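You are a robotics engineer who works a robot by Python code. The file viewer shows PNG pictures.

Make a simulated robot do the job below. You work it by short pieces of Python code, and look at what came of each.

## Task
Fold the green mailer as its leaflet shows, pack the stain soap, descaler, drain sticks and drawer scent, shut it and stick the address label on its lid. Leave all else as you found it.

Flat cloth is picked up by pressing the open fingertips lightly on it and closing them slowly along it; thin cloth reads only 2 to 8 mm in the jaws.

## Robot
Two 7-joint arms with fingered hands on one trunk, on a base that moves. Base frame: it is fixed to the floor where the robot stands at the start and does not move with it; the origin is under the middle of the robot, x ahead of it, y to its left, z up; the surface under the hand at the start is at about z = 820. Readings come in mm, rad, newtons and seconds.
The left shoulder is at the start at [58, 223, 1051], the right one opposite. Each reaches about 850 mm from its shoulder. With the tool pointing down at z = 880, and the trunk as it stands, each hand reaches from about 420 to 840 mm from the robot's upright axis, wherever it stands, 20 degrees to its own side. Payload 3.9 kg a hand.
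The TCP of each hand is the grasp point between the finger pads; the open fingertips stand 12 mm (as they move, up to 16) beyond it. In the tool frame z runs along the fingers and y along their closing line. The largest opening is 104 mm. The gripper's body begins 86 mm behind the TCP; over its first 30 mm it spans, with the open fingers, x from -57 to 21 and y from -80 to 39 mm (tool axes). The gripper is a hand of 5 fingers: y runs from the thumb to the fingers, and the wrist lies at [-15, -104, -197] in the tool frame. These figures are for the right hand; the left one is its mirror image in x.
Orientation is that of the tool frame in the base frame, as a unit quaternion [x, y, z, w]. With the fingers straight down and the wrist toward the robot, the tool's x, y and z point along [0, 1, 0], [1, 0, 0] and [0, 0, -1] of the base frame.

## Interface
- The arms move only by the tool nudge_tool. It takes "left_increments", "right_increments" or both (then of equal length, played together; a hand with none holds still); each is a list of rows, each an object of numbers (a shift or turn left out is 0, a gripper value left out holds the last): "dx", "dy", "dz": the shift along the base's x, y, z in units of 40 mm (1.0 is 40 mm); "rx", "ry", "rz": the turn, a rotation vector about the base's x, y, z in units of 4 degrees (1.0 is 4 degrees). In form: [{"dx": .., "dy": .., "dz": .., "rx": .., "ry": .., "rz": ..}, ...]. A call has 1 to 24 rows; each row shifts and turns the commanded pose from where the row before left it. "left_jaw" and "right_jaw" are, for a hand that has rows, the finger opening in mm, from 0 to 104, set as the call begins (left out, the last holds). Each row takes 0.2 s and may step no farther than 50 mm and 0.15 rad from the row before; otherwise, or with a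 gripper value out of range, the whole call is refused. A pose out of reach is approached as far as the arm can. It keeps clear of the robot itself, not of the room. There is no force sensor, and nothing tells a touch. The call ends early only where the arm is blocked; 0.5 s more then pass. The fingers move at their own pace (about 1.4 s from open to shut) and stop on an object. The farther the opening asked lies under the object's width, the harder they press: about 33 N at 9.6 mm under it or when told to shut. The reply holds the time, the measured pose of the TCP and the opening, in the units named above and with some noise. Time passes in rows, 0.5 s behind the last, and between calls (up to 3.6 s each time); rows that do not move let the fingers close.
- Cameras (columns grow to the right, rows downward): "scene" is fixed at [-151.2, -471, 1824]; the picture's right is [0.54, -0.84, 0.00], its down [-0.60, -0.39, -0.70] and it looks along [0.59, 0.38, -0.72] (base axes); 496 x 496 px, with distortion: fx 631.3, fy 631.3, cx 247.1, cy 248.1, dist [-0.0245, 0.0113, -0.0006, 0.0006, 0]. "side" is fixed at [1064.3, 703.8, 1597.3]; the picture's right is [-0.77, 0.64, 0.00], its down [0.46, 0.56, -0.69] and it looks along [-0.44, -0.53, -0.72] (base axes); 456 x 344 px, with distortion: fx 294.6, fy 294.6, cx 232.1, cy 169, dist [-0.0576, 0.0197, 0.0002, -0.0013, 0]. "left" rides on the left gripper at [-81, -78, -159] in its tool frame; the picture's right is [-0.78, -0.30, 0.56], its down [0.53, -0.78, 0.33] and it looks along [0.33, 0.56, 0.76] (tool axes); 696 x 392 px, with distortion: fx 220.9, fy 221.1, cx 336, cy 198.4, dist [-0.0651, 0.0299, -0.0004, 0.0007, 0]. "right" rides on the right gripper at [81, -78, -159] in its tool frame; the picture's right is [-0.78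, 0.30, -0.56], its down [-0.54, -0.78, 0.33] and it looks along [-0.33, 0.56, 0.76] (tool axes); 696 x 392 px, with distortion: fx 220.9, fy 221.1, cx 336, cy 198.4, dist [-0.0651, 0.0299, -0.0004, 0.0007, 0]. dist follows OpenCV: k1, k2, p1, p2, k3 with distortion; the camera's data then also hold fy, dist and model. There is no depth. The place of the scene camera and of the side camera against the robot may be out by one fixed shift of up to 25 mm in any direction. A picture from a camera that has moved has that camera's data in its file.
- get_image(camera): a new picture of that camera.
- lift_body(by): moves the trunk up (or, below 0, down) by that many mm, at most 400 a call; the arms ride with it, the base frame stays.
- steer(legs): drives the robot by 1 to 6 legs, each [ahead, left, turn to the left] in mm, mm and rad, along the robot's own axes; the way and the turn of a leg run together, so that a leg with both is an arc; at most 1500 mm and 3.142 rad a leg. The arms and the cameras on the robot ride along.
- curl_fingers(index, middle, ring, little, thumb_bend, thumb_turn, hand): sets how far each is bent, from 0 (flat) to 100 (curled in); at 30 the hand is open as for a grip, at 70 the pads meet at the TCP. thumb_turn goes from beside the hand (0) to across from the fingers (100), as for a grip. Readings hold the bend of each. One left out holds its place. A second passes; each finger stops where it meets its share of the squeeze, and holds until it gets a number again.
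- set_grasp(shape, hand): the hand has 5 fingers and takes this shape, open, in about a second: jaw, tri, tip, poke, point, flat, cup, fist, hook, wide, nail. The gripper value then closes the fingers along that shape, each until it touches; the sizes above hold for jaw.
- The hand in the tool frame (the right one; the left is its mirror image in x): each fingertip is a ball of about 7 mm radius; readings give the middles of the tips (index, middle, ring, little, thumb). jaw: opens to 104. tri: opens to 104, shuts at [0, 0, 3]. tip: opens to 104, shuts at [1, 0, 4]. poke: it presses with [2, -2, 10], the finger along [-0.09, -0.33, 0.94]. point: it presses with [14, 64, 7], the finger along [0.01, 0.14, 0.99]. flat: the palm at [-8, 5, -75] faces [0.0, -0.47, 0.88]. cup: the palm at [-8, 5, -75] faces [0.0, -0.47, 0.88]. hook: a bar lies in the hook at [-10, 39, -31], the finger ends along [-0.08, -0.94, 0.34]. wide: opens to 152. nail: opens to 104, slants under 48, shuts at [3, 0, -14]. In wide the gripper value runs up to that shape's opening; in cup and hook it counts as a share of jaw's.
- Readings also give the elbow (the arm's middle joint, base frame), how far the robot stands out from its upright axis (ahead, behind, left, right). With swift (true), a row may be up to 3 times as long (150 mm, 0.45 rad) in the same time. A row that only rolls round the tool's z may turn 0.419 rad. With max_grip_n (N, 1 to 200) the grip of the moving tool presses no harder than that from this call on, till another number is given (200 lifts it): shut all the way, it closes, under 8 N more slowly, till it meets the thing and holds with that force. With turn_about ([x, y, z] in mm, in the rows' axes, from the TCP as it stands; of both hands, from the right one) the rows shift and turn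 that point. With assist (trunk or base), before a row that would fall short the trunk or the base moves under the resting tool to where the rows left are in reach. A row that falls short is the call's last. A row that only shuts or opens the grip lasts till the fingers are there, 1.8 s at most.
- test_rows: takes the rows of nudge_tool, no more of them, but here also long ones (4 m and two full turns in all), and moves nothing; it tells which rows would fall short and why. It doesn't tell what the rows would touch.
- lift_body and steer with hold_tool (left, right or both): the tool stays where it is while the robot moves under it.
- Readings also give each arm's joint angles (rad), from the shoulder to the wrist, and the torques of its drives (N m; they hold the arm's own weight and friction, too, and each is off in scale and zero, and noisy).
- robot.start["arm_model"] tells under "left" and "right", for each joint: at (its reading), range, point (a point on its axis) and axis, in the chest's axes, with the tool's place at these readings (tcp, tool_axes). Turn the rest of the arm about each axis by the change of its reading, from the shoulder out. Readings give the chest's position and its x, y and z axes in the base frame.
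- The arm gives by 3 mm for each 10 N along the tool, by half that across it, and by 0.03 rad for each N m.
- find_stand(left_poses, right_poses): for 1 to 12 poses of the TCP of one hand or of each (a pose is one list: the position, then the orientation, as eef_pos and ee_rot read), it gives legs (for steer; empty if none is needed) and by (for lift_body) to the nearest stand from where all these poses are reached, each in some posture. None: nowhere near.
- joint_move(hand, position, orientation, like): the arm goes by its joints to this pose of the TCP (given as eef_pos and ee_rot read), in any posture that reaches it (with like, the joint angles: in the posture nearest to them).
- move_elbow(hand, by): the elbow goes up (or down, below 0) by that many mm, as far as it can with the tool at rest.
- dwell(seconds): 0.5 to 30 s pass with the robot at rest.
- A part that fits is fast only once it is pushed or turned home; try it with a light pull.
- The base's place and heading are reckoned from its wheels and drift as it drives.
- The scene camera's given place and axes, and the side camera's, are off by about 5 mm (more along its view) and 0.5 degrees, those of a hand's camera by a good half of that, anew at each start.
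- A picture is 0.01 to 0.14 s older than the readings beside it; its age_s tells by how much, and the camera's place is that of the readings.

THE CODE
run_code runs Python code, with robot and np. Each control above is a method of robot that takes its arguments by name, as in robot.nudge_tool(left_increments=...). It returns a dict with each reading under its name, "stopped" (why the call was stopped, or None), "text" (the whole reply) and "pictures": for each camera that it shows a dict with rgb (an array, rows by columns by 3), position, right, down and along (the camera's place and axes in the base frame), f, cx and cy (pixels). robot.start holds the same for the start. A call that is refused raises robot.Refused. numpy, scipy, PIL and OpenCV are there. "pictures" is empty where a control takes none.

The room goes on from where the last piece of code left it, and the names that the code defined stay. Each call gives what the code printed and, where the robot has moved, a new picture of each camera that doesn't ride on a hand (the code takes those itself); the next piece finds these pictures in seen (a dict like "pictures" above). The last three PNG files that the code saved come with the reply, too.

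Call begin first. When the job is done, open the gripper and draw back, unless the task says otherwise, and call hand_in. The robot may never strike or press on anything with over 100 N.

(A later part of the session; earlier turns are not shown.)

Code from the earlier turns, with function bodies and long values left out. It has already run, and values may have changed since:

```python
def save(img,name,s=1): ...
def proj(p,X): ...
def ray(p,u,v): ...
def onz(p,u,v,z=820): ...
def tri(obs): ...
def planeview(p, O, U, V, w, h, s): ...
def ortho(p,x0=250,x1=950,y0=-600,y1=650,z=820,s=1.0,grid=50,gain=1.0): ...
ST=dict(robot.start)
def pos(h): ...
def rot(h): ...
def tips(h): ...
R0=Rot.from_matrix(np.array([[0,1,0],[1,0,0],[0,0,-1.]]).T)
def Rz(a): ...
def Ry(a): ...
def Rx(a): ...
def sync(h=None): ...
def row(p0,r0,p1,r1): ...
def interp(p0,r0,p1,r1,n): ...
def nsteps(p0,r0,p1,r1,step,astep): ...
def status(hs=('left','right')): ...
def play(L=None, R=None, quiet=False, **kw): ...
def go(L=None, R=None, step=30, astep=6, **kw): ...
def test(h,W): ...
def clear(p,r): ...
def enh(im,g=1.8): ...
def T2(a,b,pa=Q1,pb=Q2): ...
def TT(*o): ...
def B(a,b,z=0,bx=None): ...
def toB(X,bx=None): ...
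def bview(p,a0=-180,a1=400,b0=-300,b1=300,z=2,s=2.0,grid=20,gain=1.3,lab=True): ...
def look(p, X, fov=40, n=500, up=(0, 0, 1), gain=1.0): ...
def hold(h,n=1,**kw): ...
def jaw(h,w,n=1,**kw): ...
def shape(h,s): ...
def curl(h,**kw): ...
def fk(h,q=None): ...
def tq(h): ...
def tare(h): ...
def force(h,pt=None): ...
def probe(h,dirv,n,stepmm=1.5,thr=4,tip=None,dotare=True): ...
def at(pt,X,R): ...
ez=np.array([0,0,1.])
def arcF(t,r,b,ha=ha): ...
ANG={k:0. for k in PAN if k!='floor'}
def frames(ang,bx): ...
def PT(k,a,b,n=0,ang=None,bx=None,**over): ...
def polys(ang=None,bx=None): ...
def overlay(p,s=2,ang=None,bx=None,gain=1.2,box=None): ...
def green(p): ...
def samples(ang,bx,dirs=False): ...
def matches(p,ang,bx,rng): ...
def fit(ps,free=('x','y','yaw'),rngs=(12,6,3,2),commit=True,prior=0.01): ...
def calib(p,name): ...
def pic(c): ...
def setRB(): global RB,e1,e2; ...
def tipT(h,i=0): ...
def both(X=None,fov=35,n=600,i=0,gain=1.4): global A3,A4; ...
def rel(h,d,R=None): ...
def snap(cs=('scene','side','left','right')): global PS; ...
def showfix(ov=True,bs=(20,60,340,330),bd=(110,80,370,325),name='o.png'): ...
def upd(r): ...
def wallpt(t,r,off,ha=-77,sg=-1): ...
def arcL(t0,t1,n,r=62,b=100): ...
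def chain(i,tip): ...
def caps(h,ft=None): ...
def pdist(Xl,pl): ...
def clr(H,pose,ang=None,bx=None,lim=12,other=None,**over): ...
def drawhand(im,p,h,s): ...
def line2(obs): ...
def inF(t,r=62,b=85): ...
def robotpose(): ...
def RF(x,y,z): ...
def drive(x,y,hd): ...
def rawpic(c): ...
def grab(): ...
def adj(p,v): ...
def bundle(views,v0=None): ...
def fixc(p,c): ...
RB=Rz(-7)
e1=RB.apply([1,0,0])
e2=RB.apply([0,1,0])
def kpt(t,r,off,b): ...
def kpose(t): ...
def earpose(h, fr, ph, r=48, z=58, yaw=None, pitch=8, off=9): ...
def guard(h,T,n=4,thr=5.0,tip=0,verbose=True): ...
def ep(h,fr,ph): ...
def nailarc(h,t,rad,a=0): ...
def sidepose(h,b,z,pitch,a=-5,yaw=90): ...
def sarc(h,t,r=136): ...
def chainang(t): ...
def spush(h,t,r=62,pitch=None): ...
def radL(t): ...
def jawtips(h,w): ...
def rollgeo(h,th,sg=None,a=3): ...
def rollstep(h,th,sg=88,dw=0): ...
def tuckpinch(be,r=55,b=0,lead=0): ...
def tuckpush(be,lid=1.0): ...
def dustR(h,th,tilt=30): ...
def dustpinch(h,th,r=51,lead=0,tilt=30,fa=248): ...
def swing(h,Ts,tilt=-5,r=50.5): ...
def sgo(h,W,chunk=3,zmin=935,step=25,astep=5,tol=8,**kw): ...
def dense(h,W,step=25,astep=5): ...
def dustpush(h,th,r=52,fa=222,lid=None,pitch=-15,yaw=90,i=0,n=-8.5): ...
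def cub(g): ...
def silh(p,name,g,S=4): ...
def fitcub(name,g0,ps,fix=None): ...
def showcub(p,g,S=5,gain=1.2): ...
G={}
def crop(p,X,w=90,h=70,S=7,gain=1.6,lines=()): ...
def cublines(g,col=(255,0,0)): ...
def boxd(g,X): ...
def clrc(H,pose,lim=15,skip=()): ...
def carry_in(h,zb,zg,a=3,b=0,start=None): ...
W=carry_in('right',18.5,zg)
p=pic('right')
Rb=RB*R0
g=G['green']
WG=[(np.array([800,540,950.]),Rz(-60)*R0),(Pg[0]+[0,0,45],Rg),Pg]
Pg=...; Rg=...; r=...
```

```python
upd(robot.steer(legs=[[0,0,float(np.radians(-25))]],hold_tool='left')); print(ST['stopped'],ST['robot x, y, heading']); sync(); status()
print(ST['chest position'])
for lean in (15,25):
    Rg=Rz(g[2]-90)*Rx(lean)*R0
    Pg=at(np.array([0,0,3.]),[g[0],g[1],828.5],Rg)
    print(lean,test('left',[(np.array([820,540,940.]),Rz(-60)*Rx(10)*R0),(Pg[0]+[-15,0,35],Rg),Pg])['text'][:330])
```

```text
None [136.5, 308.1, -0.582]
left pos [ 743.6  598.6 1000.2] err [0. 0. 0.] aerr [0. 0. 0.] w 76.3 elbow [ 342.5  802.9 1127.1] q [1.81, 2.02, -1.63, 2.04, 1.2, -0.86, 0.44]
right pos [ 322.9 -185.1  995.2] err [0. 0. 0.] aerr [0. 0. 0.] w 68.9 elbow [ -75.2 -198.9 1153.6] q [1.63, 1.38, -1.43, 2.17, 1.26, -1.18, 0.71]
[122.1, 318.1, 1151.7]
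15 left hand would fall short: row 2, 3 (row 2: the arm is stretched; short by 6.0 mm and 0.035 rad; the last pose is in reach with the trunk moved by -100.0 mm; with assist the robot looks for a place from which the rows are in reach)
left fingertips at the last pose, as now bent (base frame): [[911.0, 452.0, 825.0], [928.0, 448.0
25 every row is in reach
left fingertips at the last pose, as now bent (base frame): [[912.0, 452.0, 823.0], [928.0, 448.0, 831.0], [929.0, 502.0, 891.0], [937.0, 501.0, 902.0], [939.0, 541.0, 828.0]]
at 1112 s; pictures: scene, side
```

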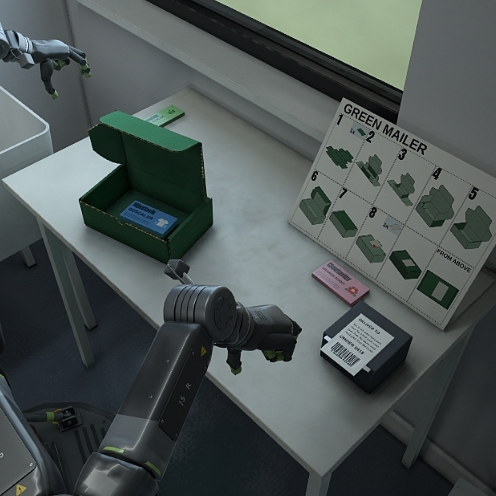

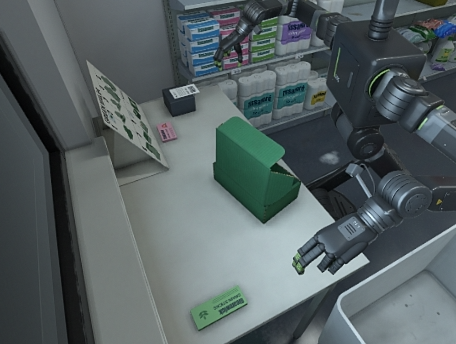

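```python
shape('left','tip'); jaw('left',80,3); print(np.array(ST['left_fingertips'])[[0,4]])
Rg=Rz(g[2]-90)*Rx(27)*R0
Pg=at(np.array([0,0,3.]),[g[0]-2,g[1],828],Rg)
ok=sgo('left',[(np.array([820,540,940.]),Rz(-60)*Rx(10)*R0),(Pg[0]+[-12,2,35],Rg)],chunk=8,astep=6); status(('left',))
snap(); p=PS['left']; save(crop(p,[g[0],g[1],840],330,250,4,1.3,cublines(G['green'])),'l.png')
```

```text
[[  0.2  45.8   4.5]
 [  0.3 -48.4   2.7]]
left pos [914.3 497.3 867.5] err [ 1.3 -1.8  1.8] aerr [0.5 0.1 0.1] w 79.7 elbow [ 565.7  634.3 1120.1] q [1.42, 1.12, -1.68, 0.69, 2.52, -1.06, -2.1]
at 1120 s; pictures: scene, side, l.png
```

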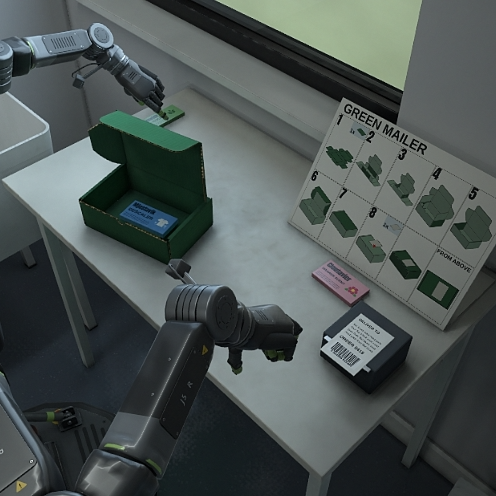

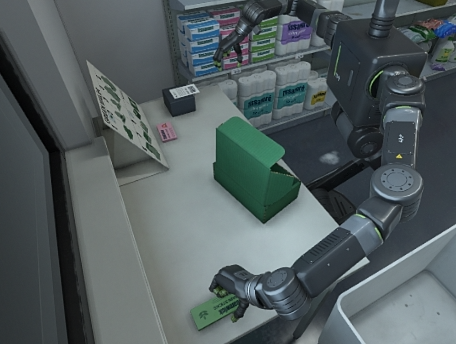

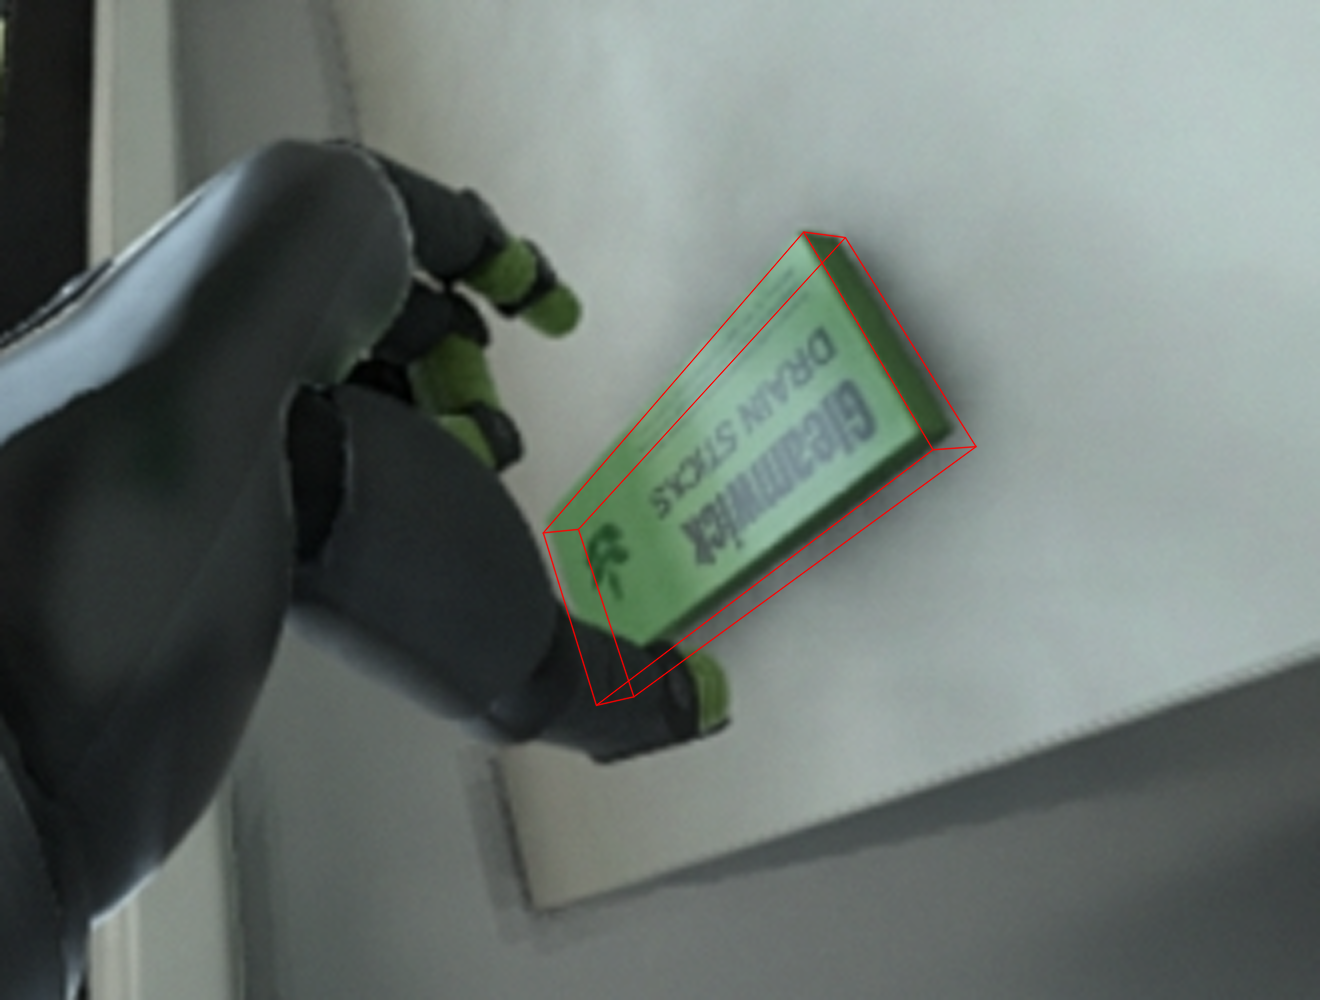

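```python
g=np.array(G['green']); g[1]-=1.5; g[2]=-12.8; g[4]=52; g[5]=12
save(crop(p,[g[0],g[1],840],330,250,2.4,1.3,cublines(g)),'s.png'); G['green']=g
Rg=Rz(g[2]-90)*Rx(27)*R0
Pg=at(np.array([0,0,3.5]),[g[0]-1,g[1]+1,826.5],Rg)
ok=sgo('left',[(Pg[0]+[0,0,8],Rg)],chunk=4,step=14)
tare('left'); probe('left',-ez,5,1.7,thr=2.0,tip=0,dotare=False)
if tips('left')[[0,4],2].min()<826.5: go(L=rel('left',ez*1.0),quiet=True)
jaw('left',42,4,max_grip_n=15); hold('left',4); print(ST['left_grip_width'],tips('left')[[0,4]])
zg=tips('left')[[0,4],2].mean()-820
ok=sgo('left',[rel('left',[-3,0,12]),rel('left',[-20,3,35])],chunk=4,step=10); print(ST['left_grip_width'],zg)
p=pic('left'); save(crop(p,pos('left'),330,250,3,1.3),'l.png')
```

```text
cmd [335.6 221.6  15.9] err [ 1.2 -2.1 -0.8] tip [327.9 174.5  11.1] F [ 0.2  0.3 -0.5]
cmd [335.6 221.6  14.2] err [ 1.2 -1.  -0.4] tip [327.9 175.6   9.8] F [ 0.2 -0.  -0.6]
cmd [335.6 221.6  12.5] err [ 1.8 -1.9 -1.2] tip [328.5 174.7   7.3] F [-0.1  0.5  0.4]
cmd [335.6 221.6  10.8] err [ 1.5 -2.4  0.1] tip [327.1 173.6   7.5] F [0.3 1.2 1.4]
cmd [335.6 221.6   9.1] err [ 0.6 -3.2  0.7] tip [326.1 172.6   7.1] F [0.3 0.4 2.2]
45.0 [[922.8 465.  827.9]
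 [937.  525.3 828.5]]
45.0 8.169137160945638
at 1129 s; pictures: scene, side, s.png, l.png
```

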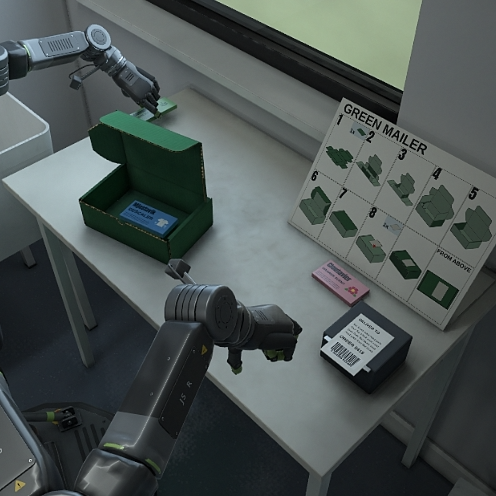

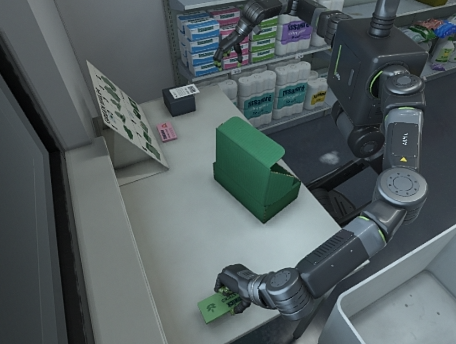

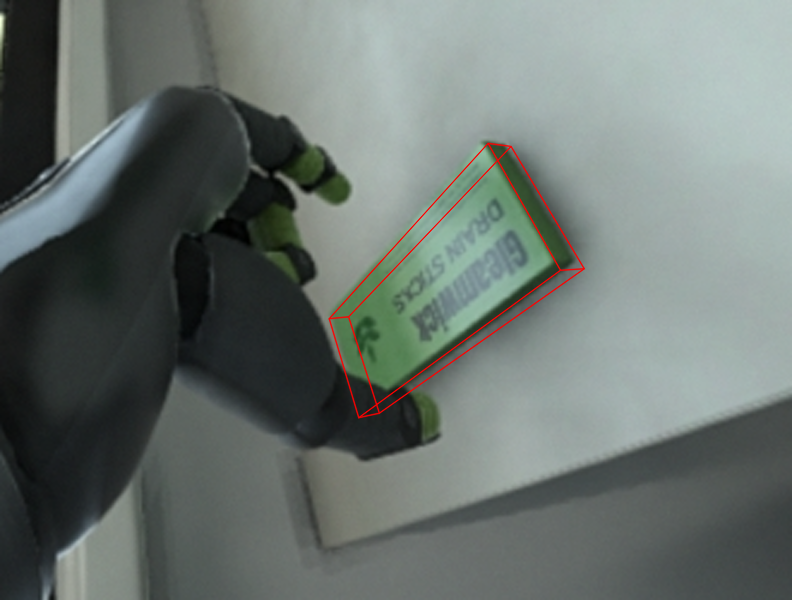

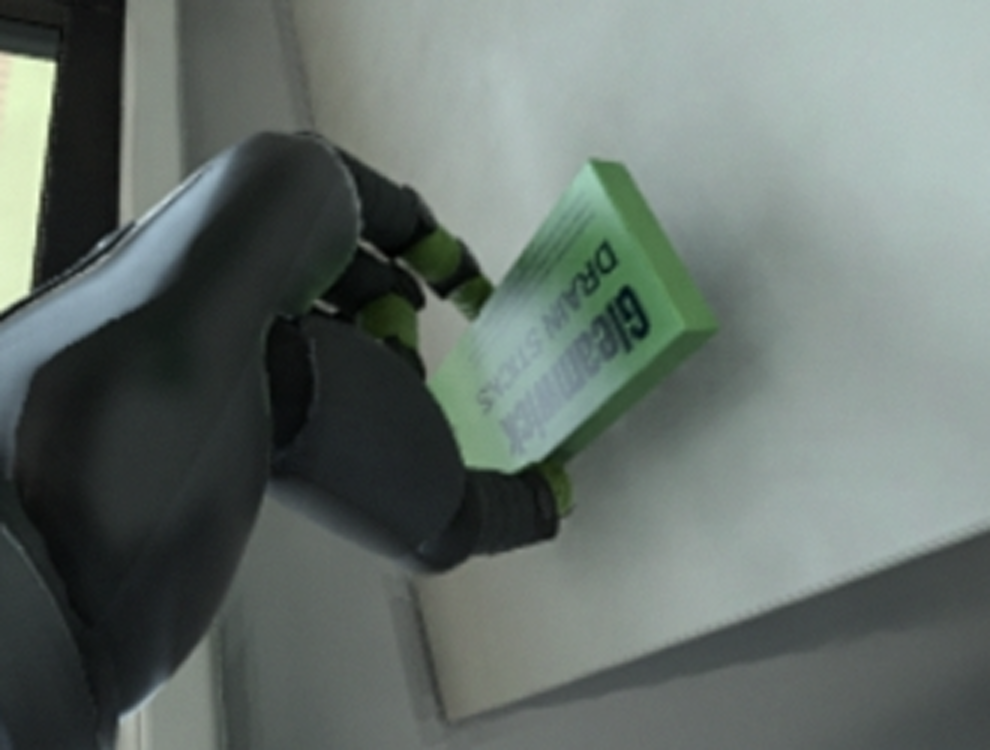

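```python
ok=sgo('left',[(np.array([720,545,885.]),Rz(-80)*Rx(27)*R0),(np.array([620,545,900.]),Rz(-60)*Rx(27)*R0)],chunk=8,step=22); status(('left',))
upd(robot.steer(legs=[[0,0,float(np.radians(24.5))]],hold_tool='left')); print(ST['stopped'],ST['robot x, y, heading']); sync(); status()
Rb=RB*Rx(27)*R0; tp=np.array([0,0,3.5]); zb=17.8+14.5
W=[at(tp,B(-60,230,112),RB*Rz(-25)*Rx(27)*R0),at(tp,B(-55,120,110),Rb),at(tp,B(-52,0,108),Rb),at(tp,B(-14,0,92),Rb),at(tp,B(0,0,66),Rb),at(tp,B(1,0,zb+zg+10),Rb)]
HL=caps('left')
for w in dense('left',W,25,10):
    c=clr(HL,w,lim=15)
    if c: print(toB(w[0]),c)
print(test('left',W)['text'][:300])
snap(); p=PS['left']; save(crop(p,pos('left'),330,250,3,1.3),'l.png')
```

```text
left pos [619.1 543.3 899.6] err [-0.9 -1.7 -0.4] aerr [ 0.1  0.1 -0.5] w 45.1 elbow [ 320.1  803.6 1206.9] q [1.28, 2.1, -1.69, 2.41, 0.77, -0.52, 0.13]
None [134.5, 307.6, -0.147]
left pos [620.1 545.5 900.7] err [0. 0. 0.] aerr [0. 0. 0.] w 45.1 elbow [ 316.1  829.1 1134.2] q [1.29, 1.38, -1.48, 2.18, 0.92, -0.75, -0.0]
right pos [513.9 -60.9 994. ] err [0. 0. 0.] aerr [0. 0. 0.] w 68.9 elbow [ 155.4 -241.9 1157.3] q [1.62, 1.38, -1.45, 2.17, 1.24, -1.16, 0.72]
left hand would fall short: row 1 (row 1: joint 4 at its end (1 is at the shoulder); short by 19.0 mm and 0.105 rad; another posture of the arm reaches the last pose; with assist the robot looks for a place from which the rows are in reach)
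left fingertips at the last pose, as now bent (base frame):
at 1137 s; pictures: scene, side, l.png
```

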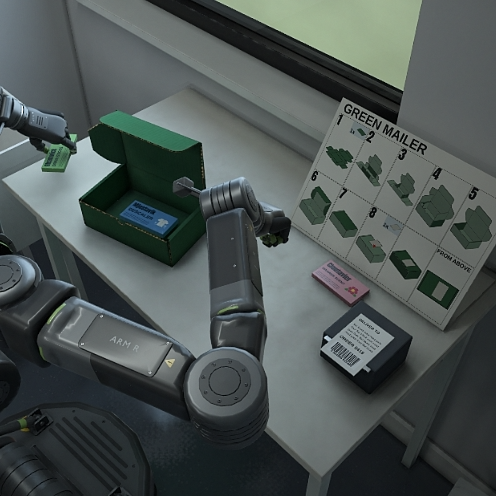

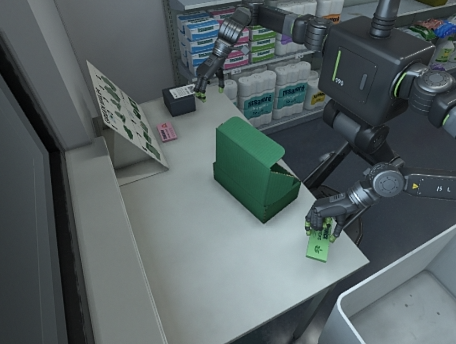

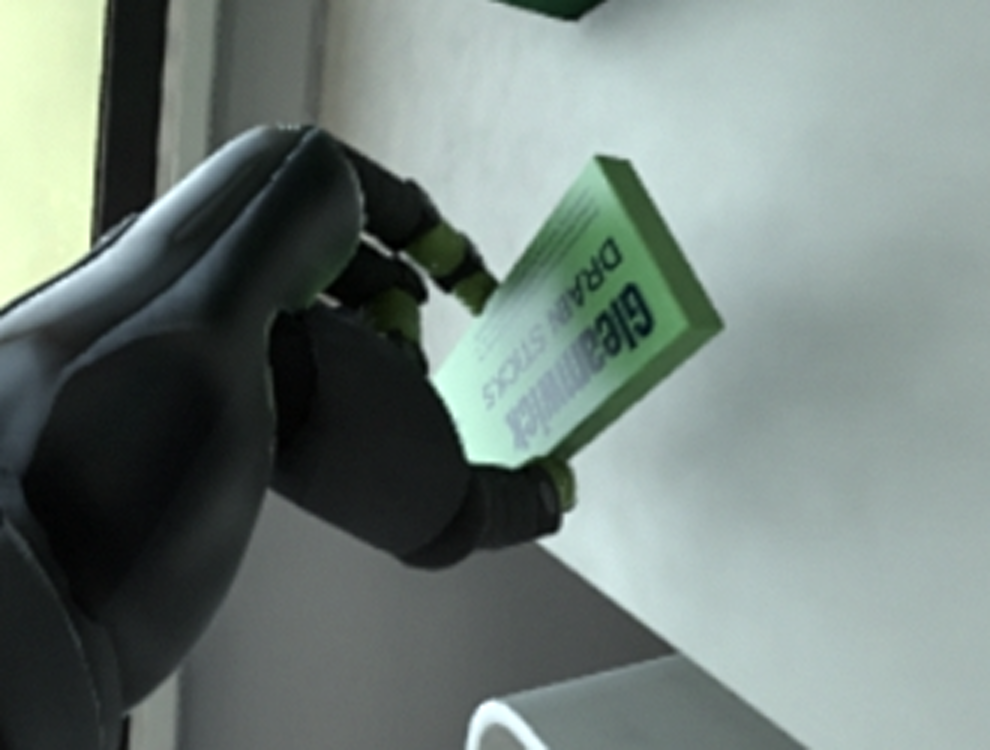

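```python
W=[at(tp,B(-20,235,110),RB*Rz(-60)*Rx(27)*R0),at(tp,B(-55,130,112),RB*Rz(-50)*Rx(27)*R0),at(tp,B(-55,50,110),RB*Rz(-20)*Rx(27)*R0),at(tp,B(-50,0,108),Rb),at(tp,B(-14,0,94),Rb),at(tp,B(0,0,68),Rb),at(tp,B(1,0,zb+zg+12),Rb)]
HP=(np.vstack([HL[0],Rx(0).apply((RB*Rx(27)*R0).inv().apply(RB.apply([[a,b,z] for a in (-26,26) for b in (-69,0,69) for z in (-8,4)])))+tp]),np.r_[HL[1],np.zeros(12)],list(HL[2])+['pack']*12)
for w in dense('left',W,25,10):
    c=clr(HP,w,lim=15)
    if c: print(toB(w[0]),c)
t=test('left',dense('left',W,45,8))['text']; print(t[:300])
if t.startswith('every'):
    ok=sgo('left',W,chunk=8,step=22); status(('left',))
    p=pic('left'); save(crop(p,pos('left'),330,250,3,1.8),'l.png')
```

```text
every row is in reach
left fingertips at the last pose, as now bent (base frame): [[624.0, 268.0, 871.0], [595.0, 247.0, 931.0], [592.0, 258.0, 943.0], [591.0, 267.0, 953.0], [563.0, 267.0, 872.0]]
left pos [597.1 263.6 872.4] err [ 0.7 -2.3 -3.2] aerr [ 0.2 -0.1 -0. ] w 44.3 elbow [ 513.7  472.  1156.8] q [1.65, 0.04, -1.91, 1.61, 1.01, -1.77, 1.62]
at 1146 s; pictures: scene, side, l.png
```

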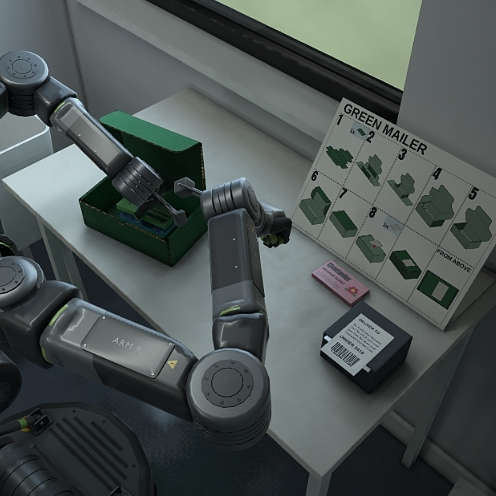

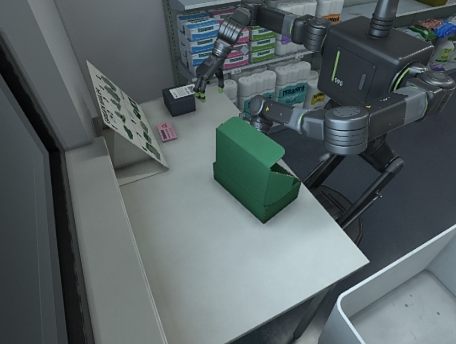

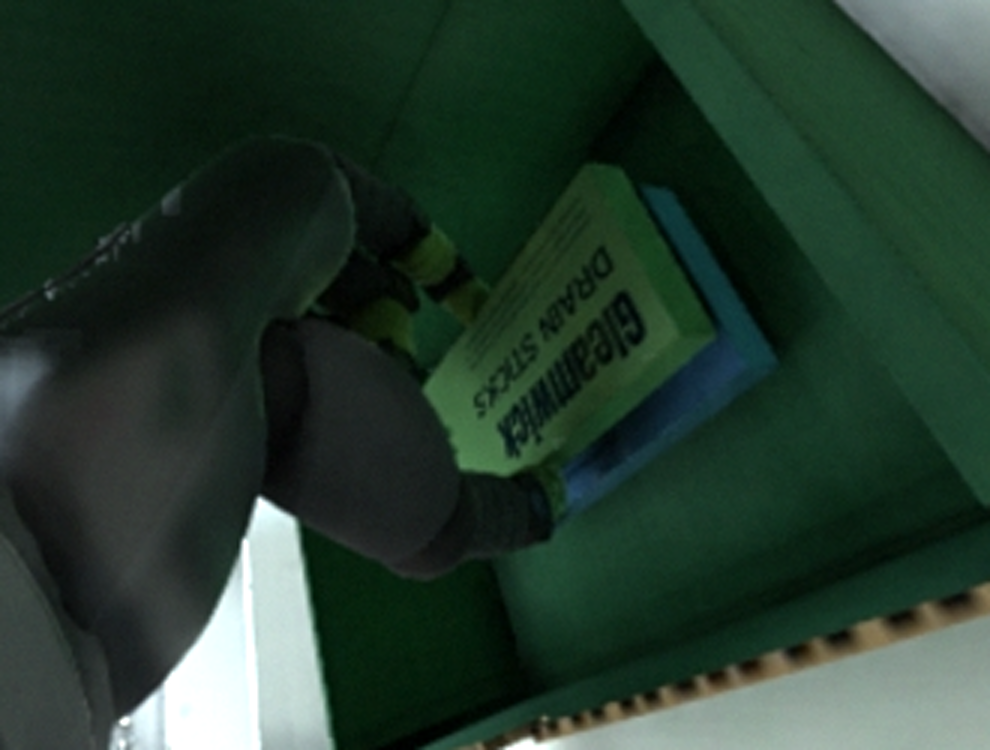

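```python
go(L=rel('left',-e1*2+e2*2),quiet=True)
tare('left'); probe('left',-ez,9,1.8,thr=2.2,tip=0,dotare=False)
jaw('left',64,3)
ok=sgo('left',[at(tp,B(-1,0,70),Rb),at(tp,B(-14,0,96),Rb),at(tp,B(-50,5,110),Rb),at(tp,B(-55,60,115),RB*Rz(-25)*Rx(22)*R0),at(tp,B(-50,140,125),RB*Rz(-60)*Rx(12)*R0),(B(-10,260,150),RB*Rz(-85)*R0)],chunk=8,step=25); status(('left',))
del G['green']
snap(); fit([PS['scene'],PS['side']],('x','y','yaw','lid','DL','DR','tuck'),(6,4,2)); setRB()
save(look(PS['scene'],B(0,0,60),fov=14,n=700,gain=2.2),'s.png')
g=G['pink']; Rg=Rz(g[2]+90)*R0
jaw('right',76,3); HR=caps('right')
Pg=at(np.array([0,0,3.]),[g[0],g[1],828],Rg)
WG=[(Pg[0]+[-60,20,110],Rg),(Pg[0]+[-8,0,38],Rg),Pg]
for w in dense('right',WG,20,10)[-8:]: print(w[0],clrc(HR,w,25))
print(test('right',WG)['text'][:200])
```

```text
cmd [-1.   0.4 53.8] err [-0.6 -0.9 -0.9] tip [26.4  0.4 49.4] F [-0.7 -0.   0.5]
cmd [-1.   0.4 52. ] err [ 0.2 -0.8 -0.1] tip [27.2  0.5 48.4] F [-0.   0.2  0.2]
cmd [-1.   0.4 50.2] err [-0.3 -0.  -2.6] tip [26.7  1.3 44.1] F [-0.5  0.2  0.3]
cmd [-1.   0.4 48.4] err [ 0.   1.8 -1. ] tip [27.1  3.1 43.9] F [-0.5  0.1  0.6]
cmd [-1.   0.4 46.6] err [ 0.4  0.2 -1.4] tip [27.4  1.4 41.7] F [-0.7  0.2  0.7]
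cmd [-1.   0.4 44.8] err [ 1.9  0.4 -3.3] tip [28.9  1.6 38. ] F [-1.2  0.   1.3]
cmd [-1.   0.4 43. ] err [-0.9 -0.  -0.5] tip [26.1  1.3 39. ] F [-0.7 -0.2  1.6]
cmd [-1.   0.4 41.2] err [-0.4 -0.8 -0.5] tip [26.6  0.5 37.2] F [-1.3  0.4  4.4]
left pos [580.5 527.6 969.6] err [ 1.1  0.5 -0.4] aerr [0.2 0.1 0.2] w 62.8 elbow [ 345.7  815.  1197.2] q [2.04, 1.28, -2.04, 1.88, 2.15, -1.02, -0.9]
fit n [285, 296] med 0.41 c [595.1 268.  820. ] yaw 1.3 {'lid': (np.float64(10.1), 61), 'DL': (np.float64(61.2), 21), 'DR': (np.float64(52.2), 35), 'tuck': (np.float64(69.1), 75)} {'pitch': 0, 'roll': 0}
[ 610. -152.  941.] {}
[ 620.4 -156.   926.6] {}
[ 630.8 -160.   912.2] {}
[ 641.2 -164.   897.8] {}
[ 651.6 -168.   883.4] {}
[ 662. -172.  869.] {}
[ 666. -172.  850.] {'pink': (11, 'ix2'), 'leaflet': (21, 'mi1'), 'table': (19, 'ix2')}
[ 670. -172.  831.] {'pink': (10, 'ix2'), 'leaflet': (7, 'mi1'), 'table': (0, 'ix2')}
every row is in reach
right fingertips at the last pose, as now bent (base frame): [[716.0, -175.0, 826.0], [711.0, -192.0, 826.0], [657.0, -194.0, 885.0], [653.0, -205.0, 892.0], [626.0, -160.0, 827.
at 1161 s; pictures: scene, side, s.png
```

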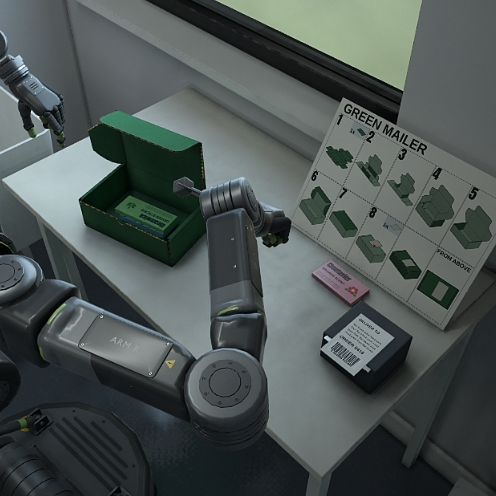

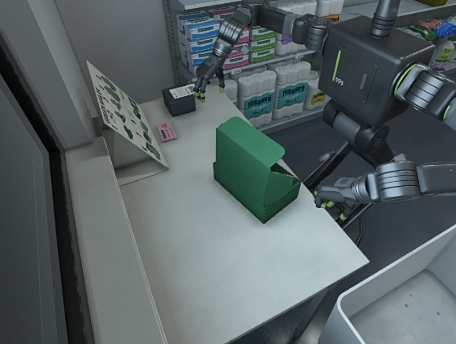

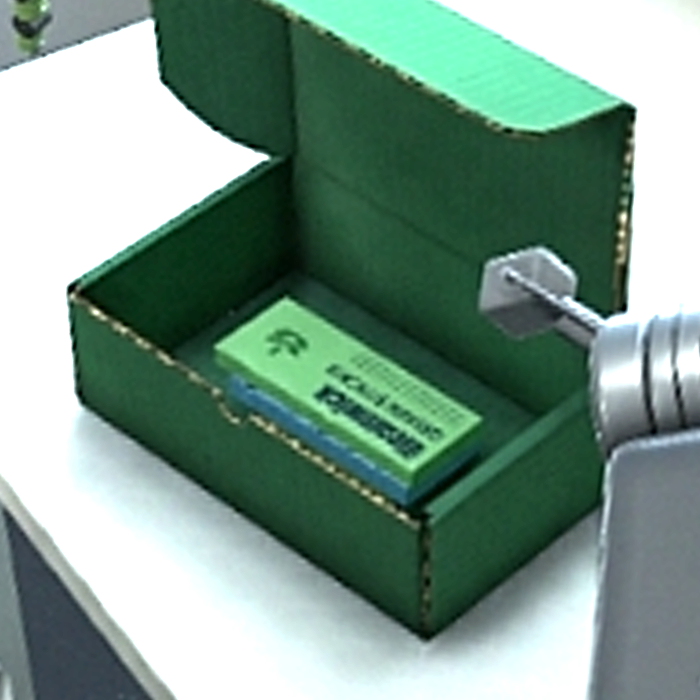

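```python
ok=sgo('right',[WG[0],(Pg[0]+[-14,3,40],Rg)],chunk=8,astep=6,right_jaw=68); status(('right',))
snap(); p=PS['right']
LE=np.array([[771,8,820],[683,-405,820.]])
save(crop(p,[g[0],g[1],840],330,250,4,1.5,cublines(G['pink'])+[(np.linspace(LE[0],LE[1],12),(0,255,255))]),'r.png')
```

```text
right pos [ 655.7 -167.8  870.3] err [-0.3  1.2 -0.7] aerr [0.2 0.3 0.3] w 68.6 elbow [ 259.4 -210.1 1119.1] q [1.42, 1.05, -1.54, 1.45, 1.1, -0.86, 0.68]
at 1164 s; pictures: scene, side, r.png
```

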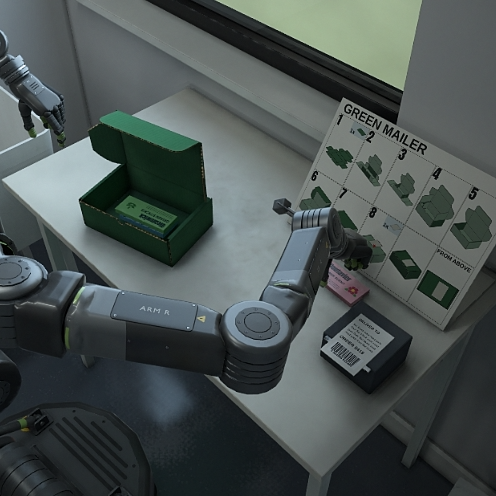

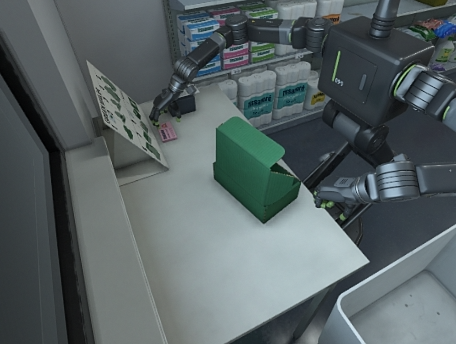

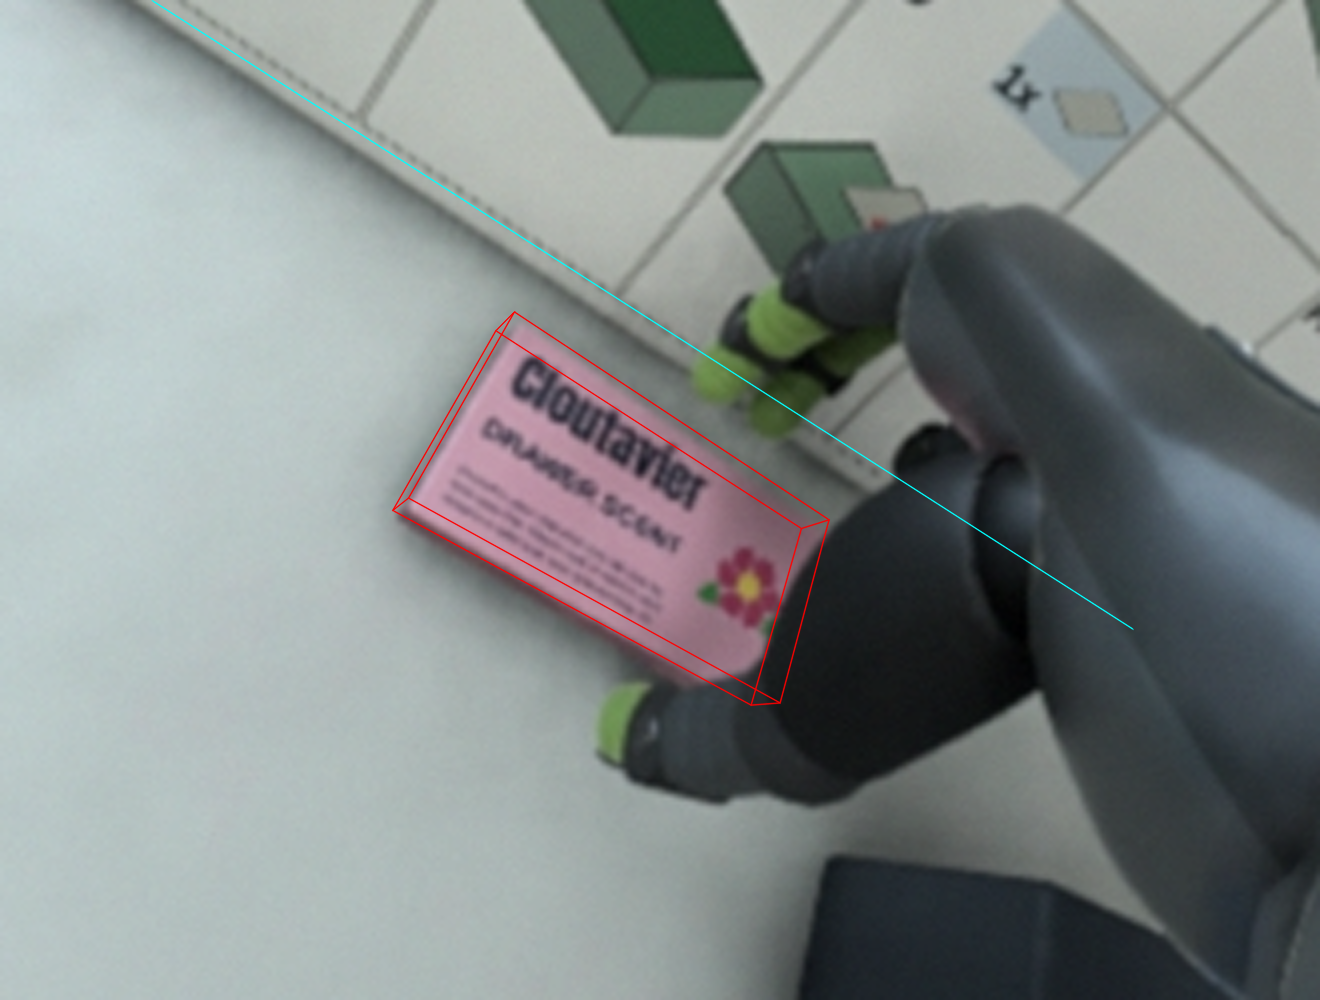

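```python
Pg=(np.array([666.5,-173,831.5]),Rg)
ok=sgo('right',[(Pg[0]+[-2,0,20],Rg),(Pg[0]+[0,0,5],Rg)],chunk=4,step=14)
tare('right'); probe('right',-ez,3,1.7,thr=2.0,tip=0,dotare=False)
jaw('right',44,4,max_grip_n=15); hold('right',4); print(ST['right_grip_width'],tips('right')[[0,1,4]])
zg=pos('right')[2]-820
ok=sgo('right',[rel('right',[-4,1,10]),rel('right',[-25,15,40])],chunk=4,step=10); print(ST['right_grip_width'],zg)
p=pic('right'); save(crop(p,pos('right'),330,250,3,1.5),'r.png')
```

```text
cmd [  61.4 -442.5   14.8] err [-0.2 -0.5 -1. ] tip [ 103.1 -446.2    9.9] F [-1.9  0.2  1.6]
cmd [  61.4 -442.5   13.1] err [ 0.3  0.8 -0.8] tip [ 103.6 -444.8    8.4] F [-1.3 -0.2  1.6]
cmd [  61.4 -442.5   11.4] err [0.2 0.9 0.5] tip [ 103.5 -444.7    8. ] F [-1.4 -0.5  2.7]
51.0 [[ 700.3 -173.5  828.8]
 [ 696.3 -189.1  828. ]
 [ 634.2 -163.6  829.3]]
50.9 12.5
at 1172 s; pictures: scene, side, r.png
```

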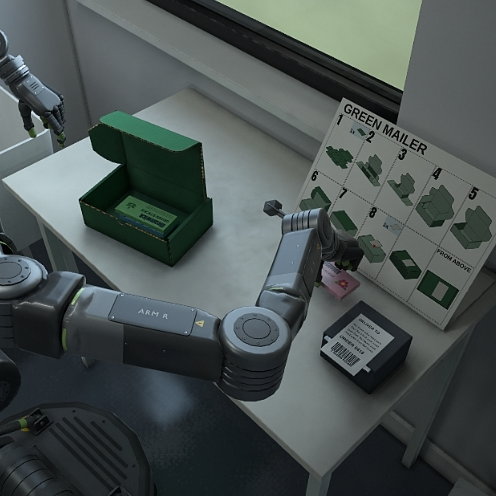

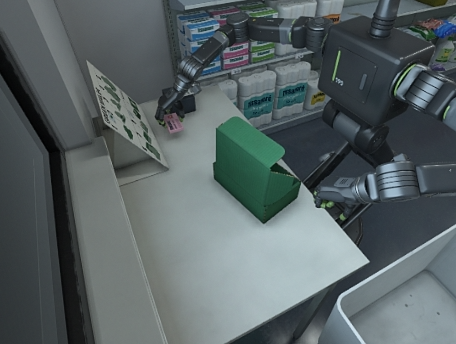

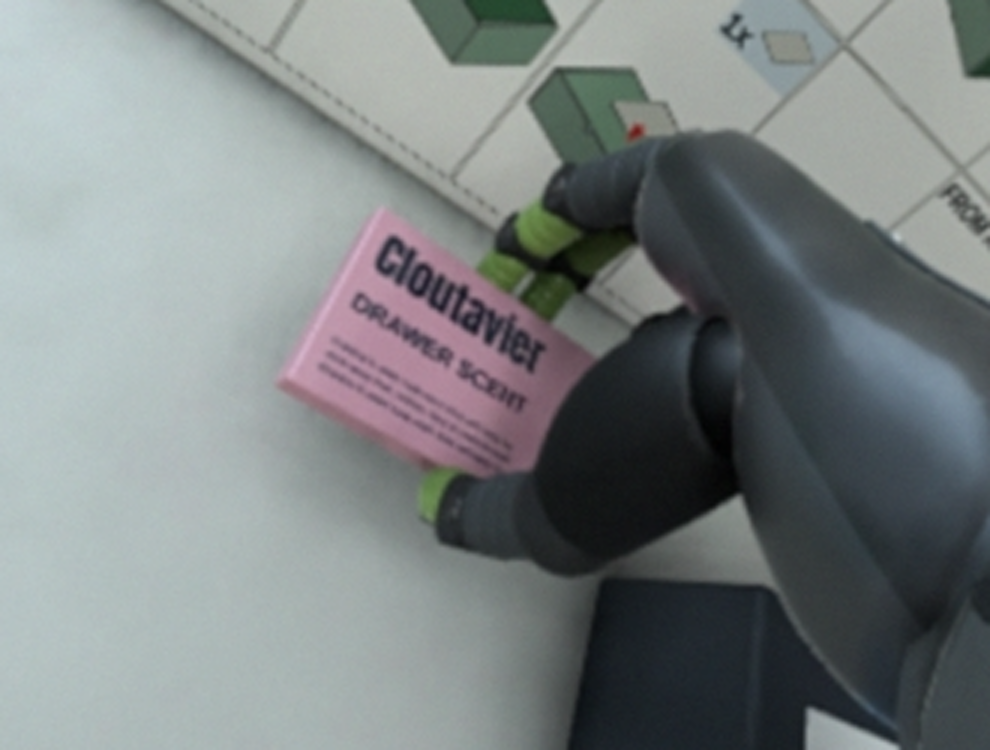

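```python
del G['pink']
W=[(np.array([600,-110,935.]),Rg)]+carry_in('right',43.5,zg,a=0); HR=caps('right')
for w in dense('right',W,25,10):
    c=clr(HR,w,lim=15); c.update(clrc(HR,w,15))
    if c: print(toB(w[0]),c)
ok=sgo('right',W,chunk=8,step=22); status(('right',))
p=pic('right'); a=crop(p,pos('right'),330,250,2.5,1.8)
tare('right'); probe('right',-ez,9,1.8,thr=2.5,tip=0,dotare=False)
jaw('right',66,3)
Rb=RB*R0
ok=sgo('right',[(B(-1,0,80),Rb),(B(-16,0,102),Rb),(B(-55,-10,118),Rb),(B(-90,-200,150),RB*Rz(25)*R0),(B(-20,-270,150),RB*Rz(80)*R0)],chunk=8,step=25)
snap(); fit(list(PS.values()),('x','y','yaw','lid','DL','DR','tuck','F'),(6,4,2)); setRB()
save(np.hstack([a,look(PS['scene'],B(0,0,60),fov=14,n=625,gain=2.2)]),'s.png'); showfix()
```

```text
[ 0.  0. 72.] {'lid': (15, 'mi0')}
right pos [594.6 270.9 883.9] err [-0.5  2.9 -1.1] aerr [0.1 0.1 0.2] w 50.4 elbow [ 421.1  -43.5 1095.9] q [1.43, 0.32, -1.6, 1.87, 0.74, -1.42, 1.44]
cmd [ 0.   0.  63.2] err [-0.6  2.   0.2] tip [31.7  9.7 59.3] F [-1.2 -0.4  0.9]
cmd [ 0.   0.  61.4] err [ 1.1  1.2 -1.4] tip [33.4  8.8 55.9] F [-2.7 -1.   2.9]
fit n [320, 294, 260, 220] med 0.66 c [594.9 267.6 820. ] yaw 1.05 {'lid': (np.float64(10.6), 124), 'DL': (np.float64(63.1), 48), 'DR': (np.float64(61.6), 57), 'tuck': (np.float64(71.8), 152), 'F': (np.float64(86.7), 91)} {'pitch': 0, 'roll': 0}
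at 1191 s; pictures: scene, side, s.png, o.png
```

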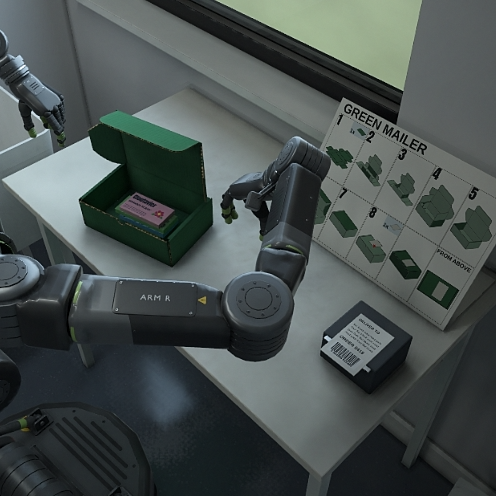

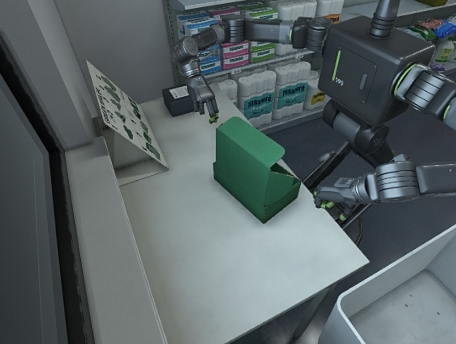

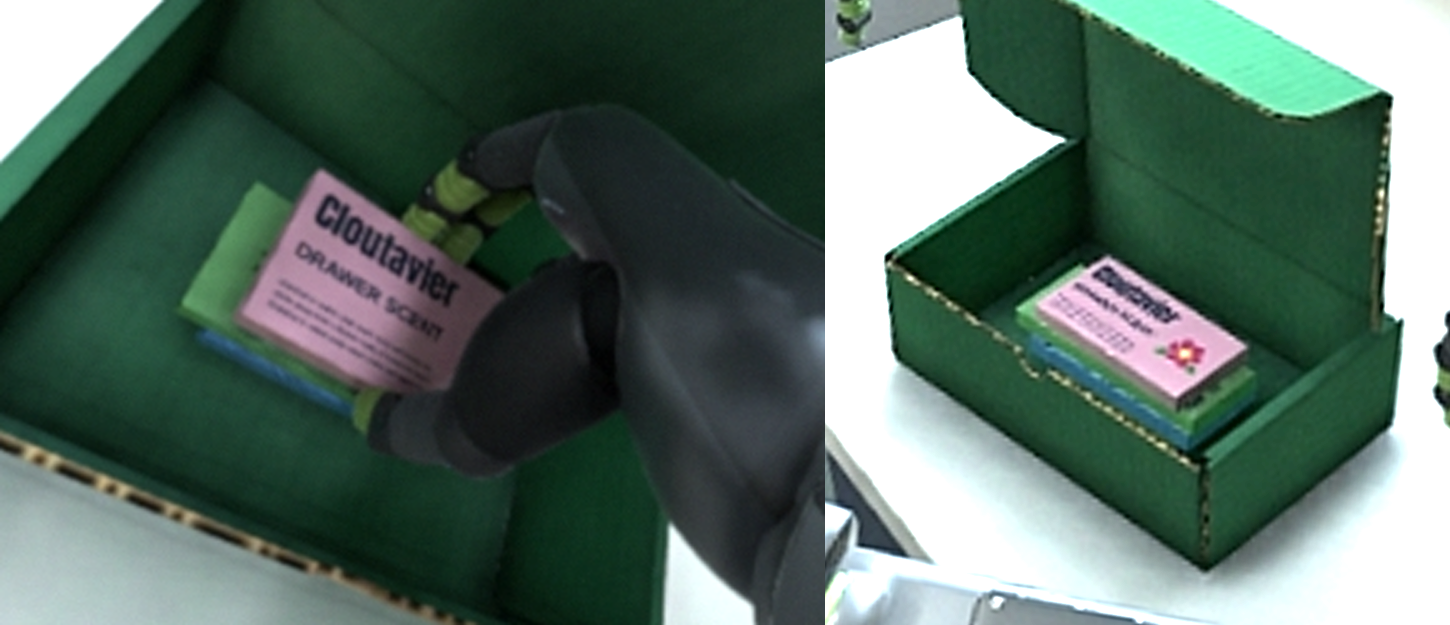

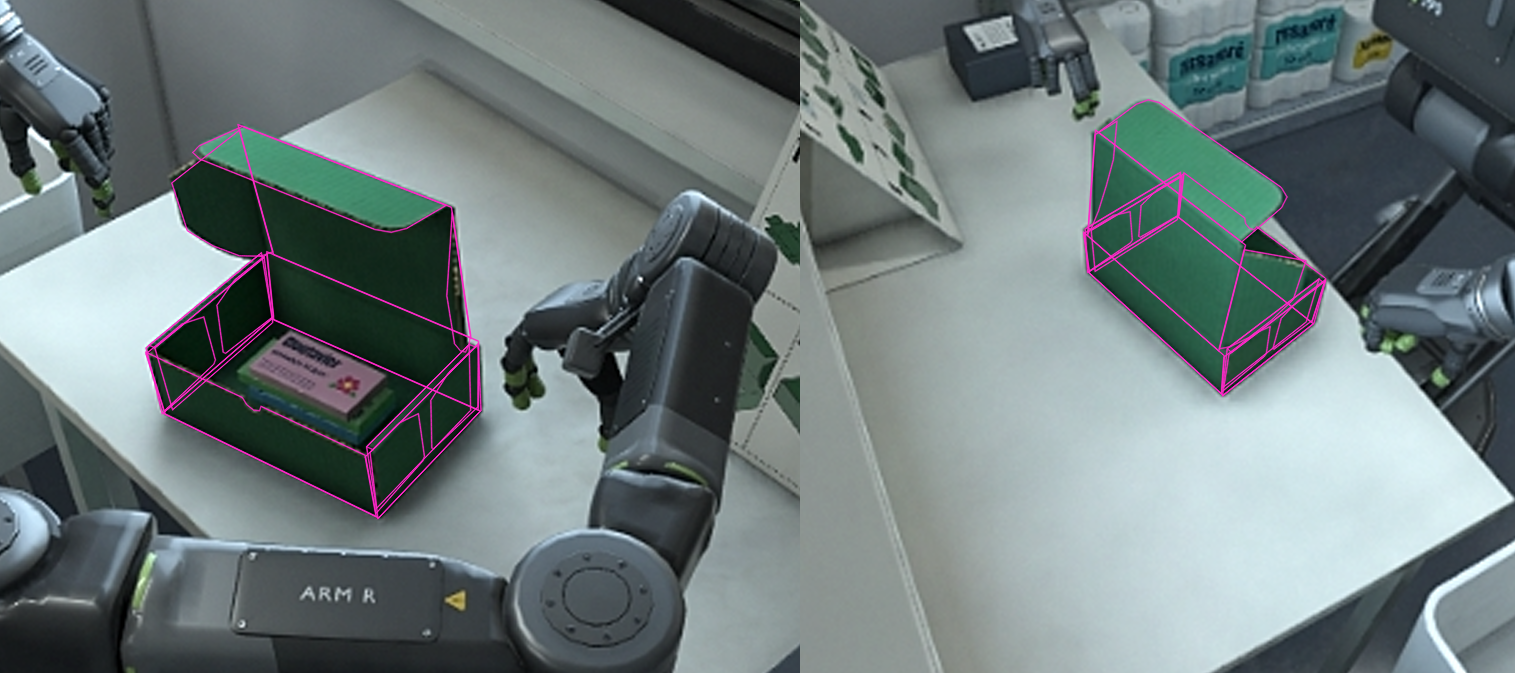

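```python
hold('right',1,max_grip_n=200); hold('left',1,max_grip_n=200)
go(L=(B(0,290,150),RB*Rz(-90)*Ry(-8)*R0),R=(B(0,-290,150),RB*Rz(90)*Ry(-8)*R0),quiet=True)
for h in ('left','right'):
    shape(h,'flat'); curl(h,middle=100,ring=100,little=100)
upd(robot.dwell(seconds=1.5))
for h in ('left','right'): print(np.array(ST[h+'_fingertips']))
HL=caps('left'); HR=caps('right')
def dp(h,th,lid,n=-8.0): return dustpush(h,th,r=31,fa=268,lid=lid,pitch=-15,n=n)
L0=ANG['lid']
for h,H in (('left',HL),('right',HR)):
    k='DL' if h=='left' else 'DR'
    seq=[(55,L0,-30),(62,L0,-8),(78,L0,-8),(93,L0,-8),(93,25,-8),(93,42,-8),(92,58,-8)]
    W=[dp(h,*s) for s in seq]
    for w,s in zip(W,seq): print(h,s,toB(w[0]+w[1].apply(tipT(h,0))),clr(H,w,lim=14,**{k:max(s[0],62),'lid':s[1]}))
    print(test(h,W)['text'][:120])
status()
```

```text
[[-12.   95.7 -25.3]
 [  9.9  -6.9 -57.9]
 [ 24.7  -9.3 -62.7]
 [ 39.  -10.5 -67.5]
 [-40.6  56.5 -46.1]]
[[ 12.1  96.  -24.5]
 [-10.  -20.4 -29.6]
 [-23.  -24.2 -37.6]
 [-37.  -21.2 -44.6]
 [ 39.6  57.2 -47.8]]
left (55, np.float64(10.596675209150357), -30) [ 61.4 152.4 190.6] {}
left (62, np.float64(10.596675209150357), -8) [ 46.1 131.6 188.9] {'DL': (0, 'ix2')}
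left (78, np.float64(10.596675209150357), -8) [ 41.1 124.3 188.3] {'DL': (-1, 'ix2')}
left (93, np.float64(10.596675209150357), -8) [ 38.4 116.4 188. ] {'DL': (0, 'ix2')}
left (93, 25, -8) [ 12.9 116.4 173.6] {'DL': (0, 'ix2')}
left (93, 42, -8) [-11.5 116.4 149.1] {'DL': (-1, 'ix2')}
left (92, 58, -8) [-26.9 116.9 120.6] {'DL': (0, 'ix2')}
every row is in reach
left fingertips at the last pose, as now bent (base frame): [[566.0, 383.0, 939.0], [586.0, 492.0,
right (55, np.float64(10.596675209150357), -30) [  61.4 -152.4  190.6] {}
right (62, np.float64(10.596675209150357), -8) [  46.1 -131.6  188.9] {'DR': (0, 'ix2')}
right (78, np.float64(10.596675209150357), -8) [  41.1 -124.3  188.3] {'DR': (-1, 'ix2')}
right (93, np.float64(10.596675209150357), -8) [  38.4 -116.4  188. ] {'DR': (0, 'ix2')}
right (93, 25, -8) [  12.9 -116.4  173.6] {'DR': (-1, 'ix2')}
right (93, 42, -8) [ -11.5 -116.4  149.1] {'DR': (0, 'ix2')}
right (92, 58, -8) [ -26.9 -116.9  120.6] {'DR': (0, 'ix2')}
every row is in reach
right fingertips at the last pose, as now bent (base frame): [[571.0, 152.0, 939.0], [595.0, 38.0,
left pos [589.7 557.  968.2] err [ 0.1 -0.5 -1.8] aerr [0.2 0.2 0.1] w 38.9 elbow [ 331.5  820.4 1184.9] q [1.98, 1.33, -2.02, 1.73, 2.38, -1.11, -1.24]
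right pos [600.6 -21.4 968.9] err [ 0.3  1.  -1.1] aerr [ 0.  0. -0.] w 38.9 elbow [ 317.8 -177.8 1124.7] q [1.45, 0.84, -1.29, 1.17, 2.18, -1.55, -1.41]
at 1199 s; pictures: scene, side
```

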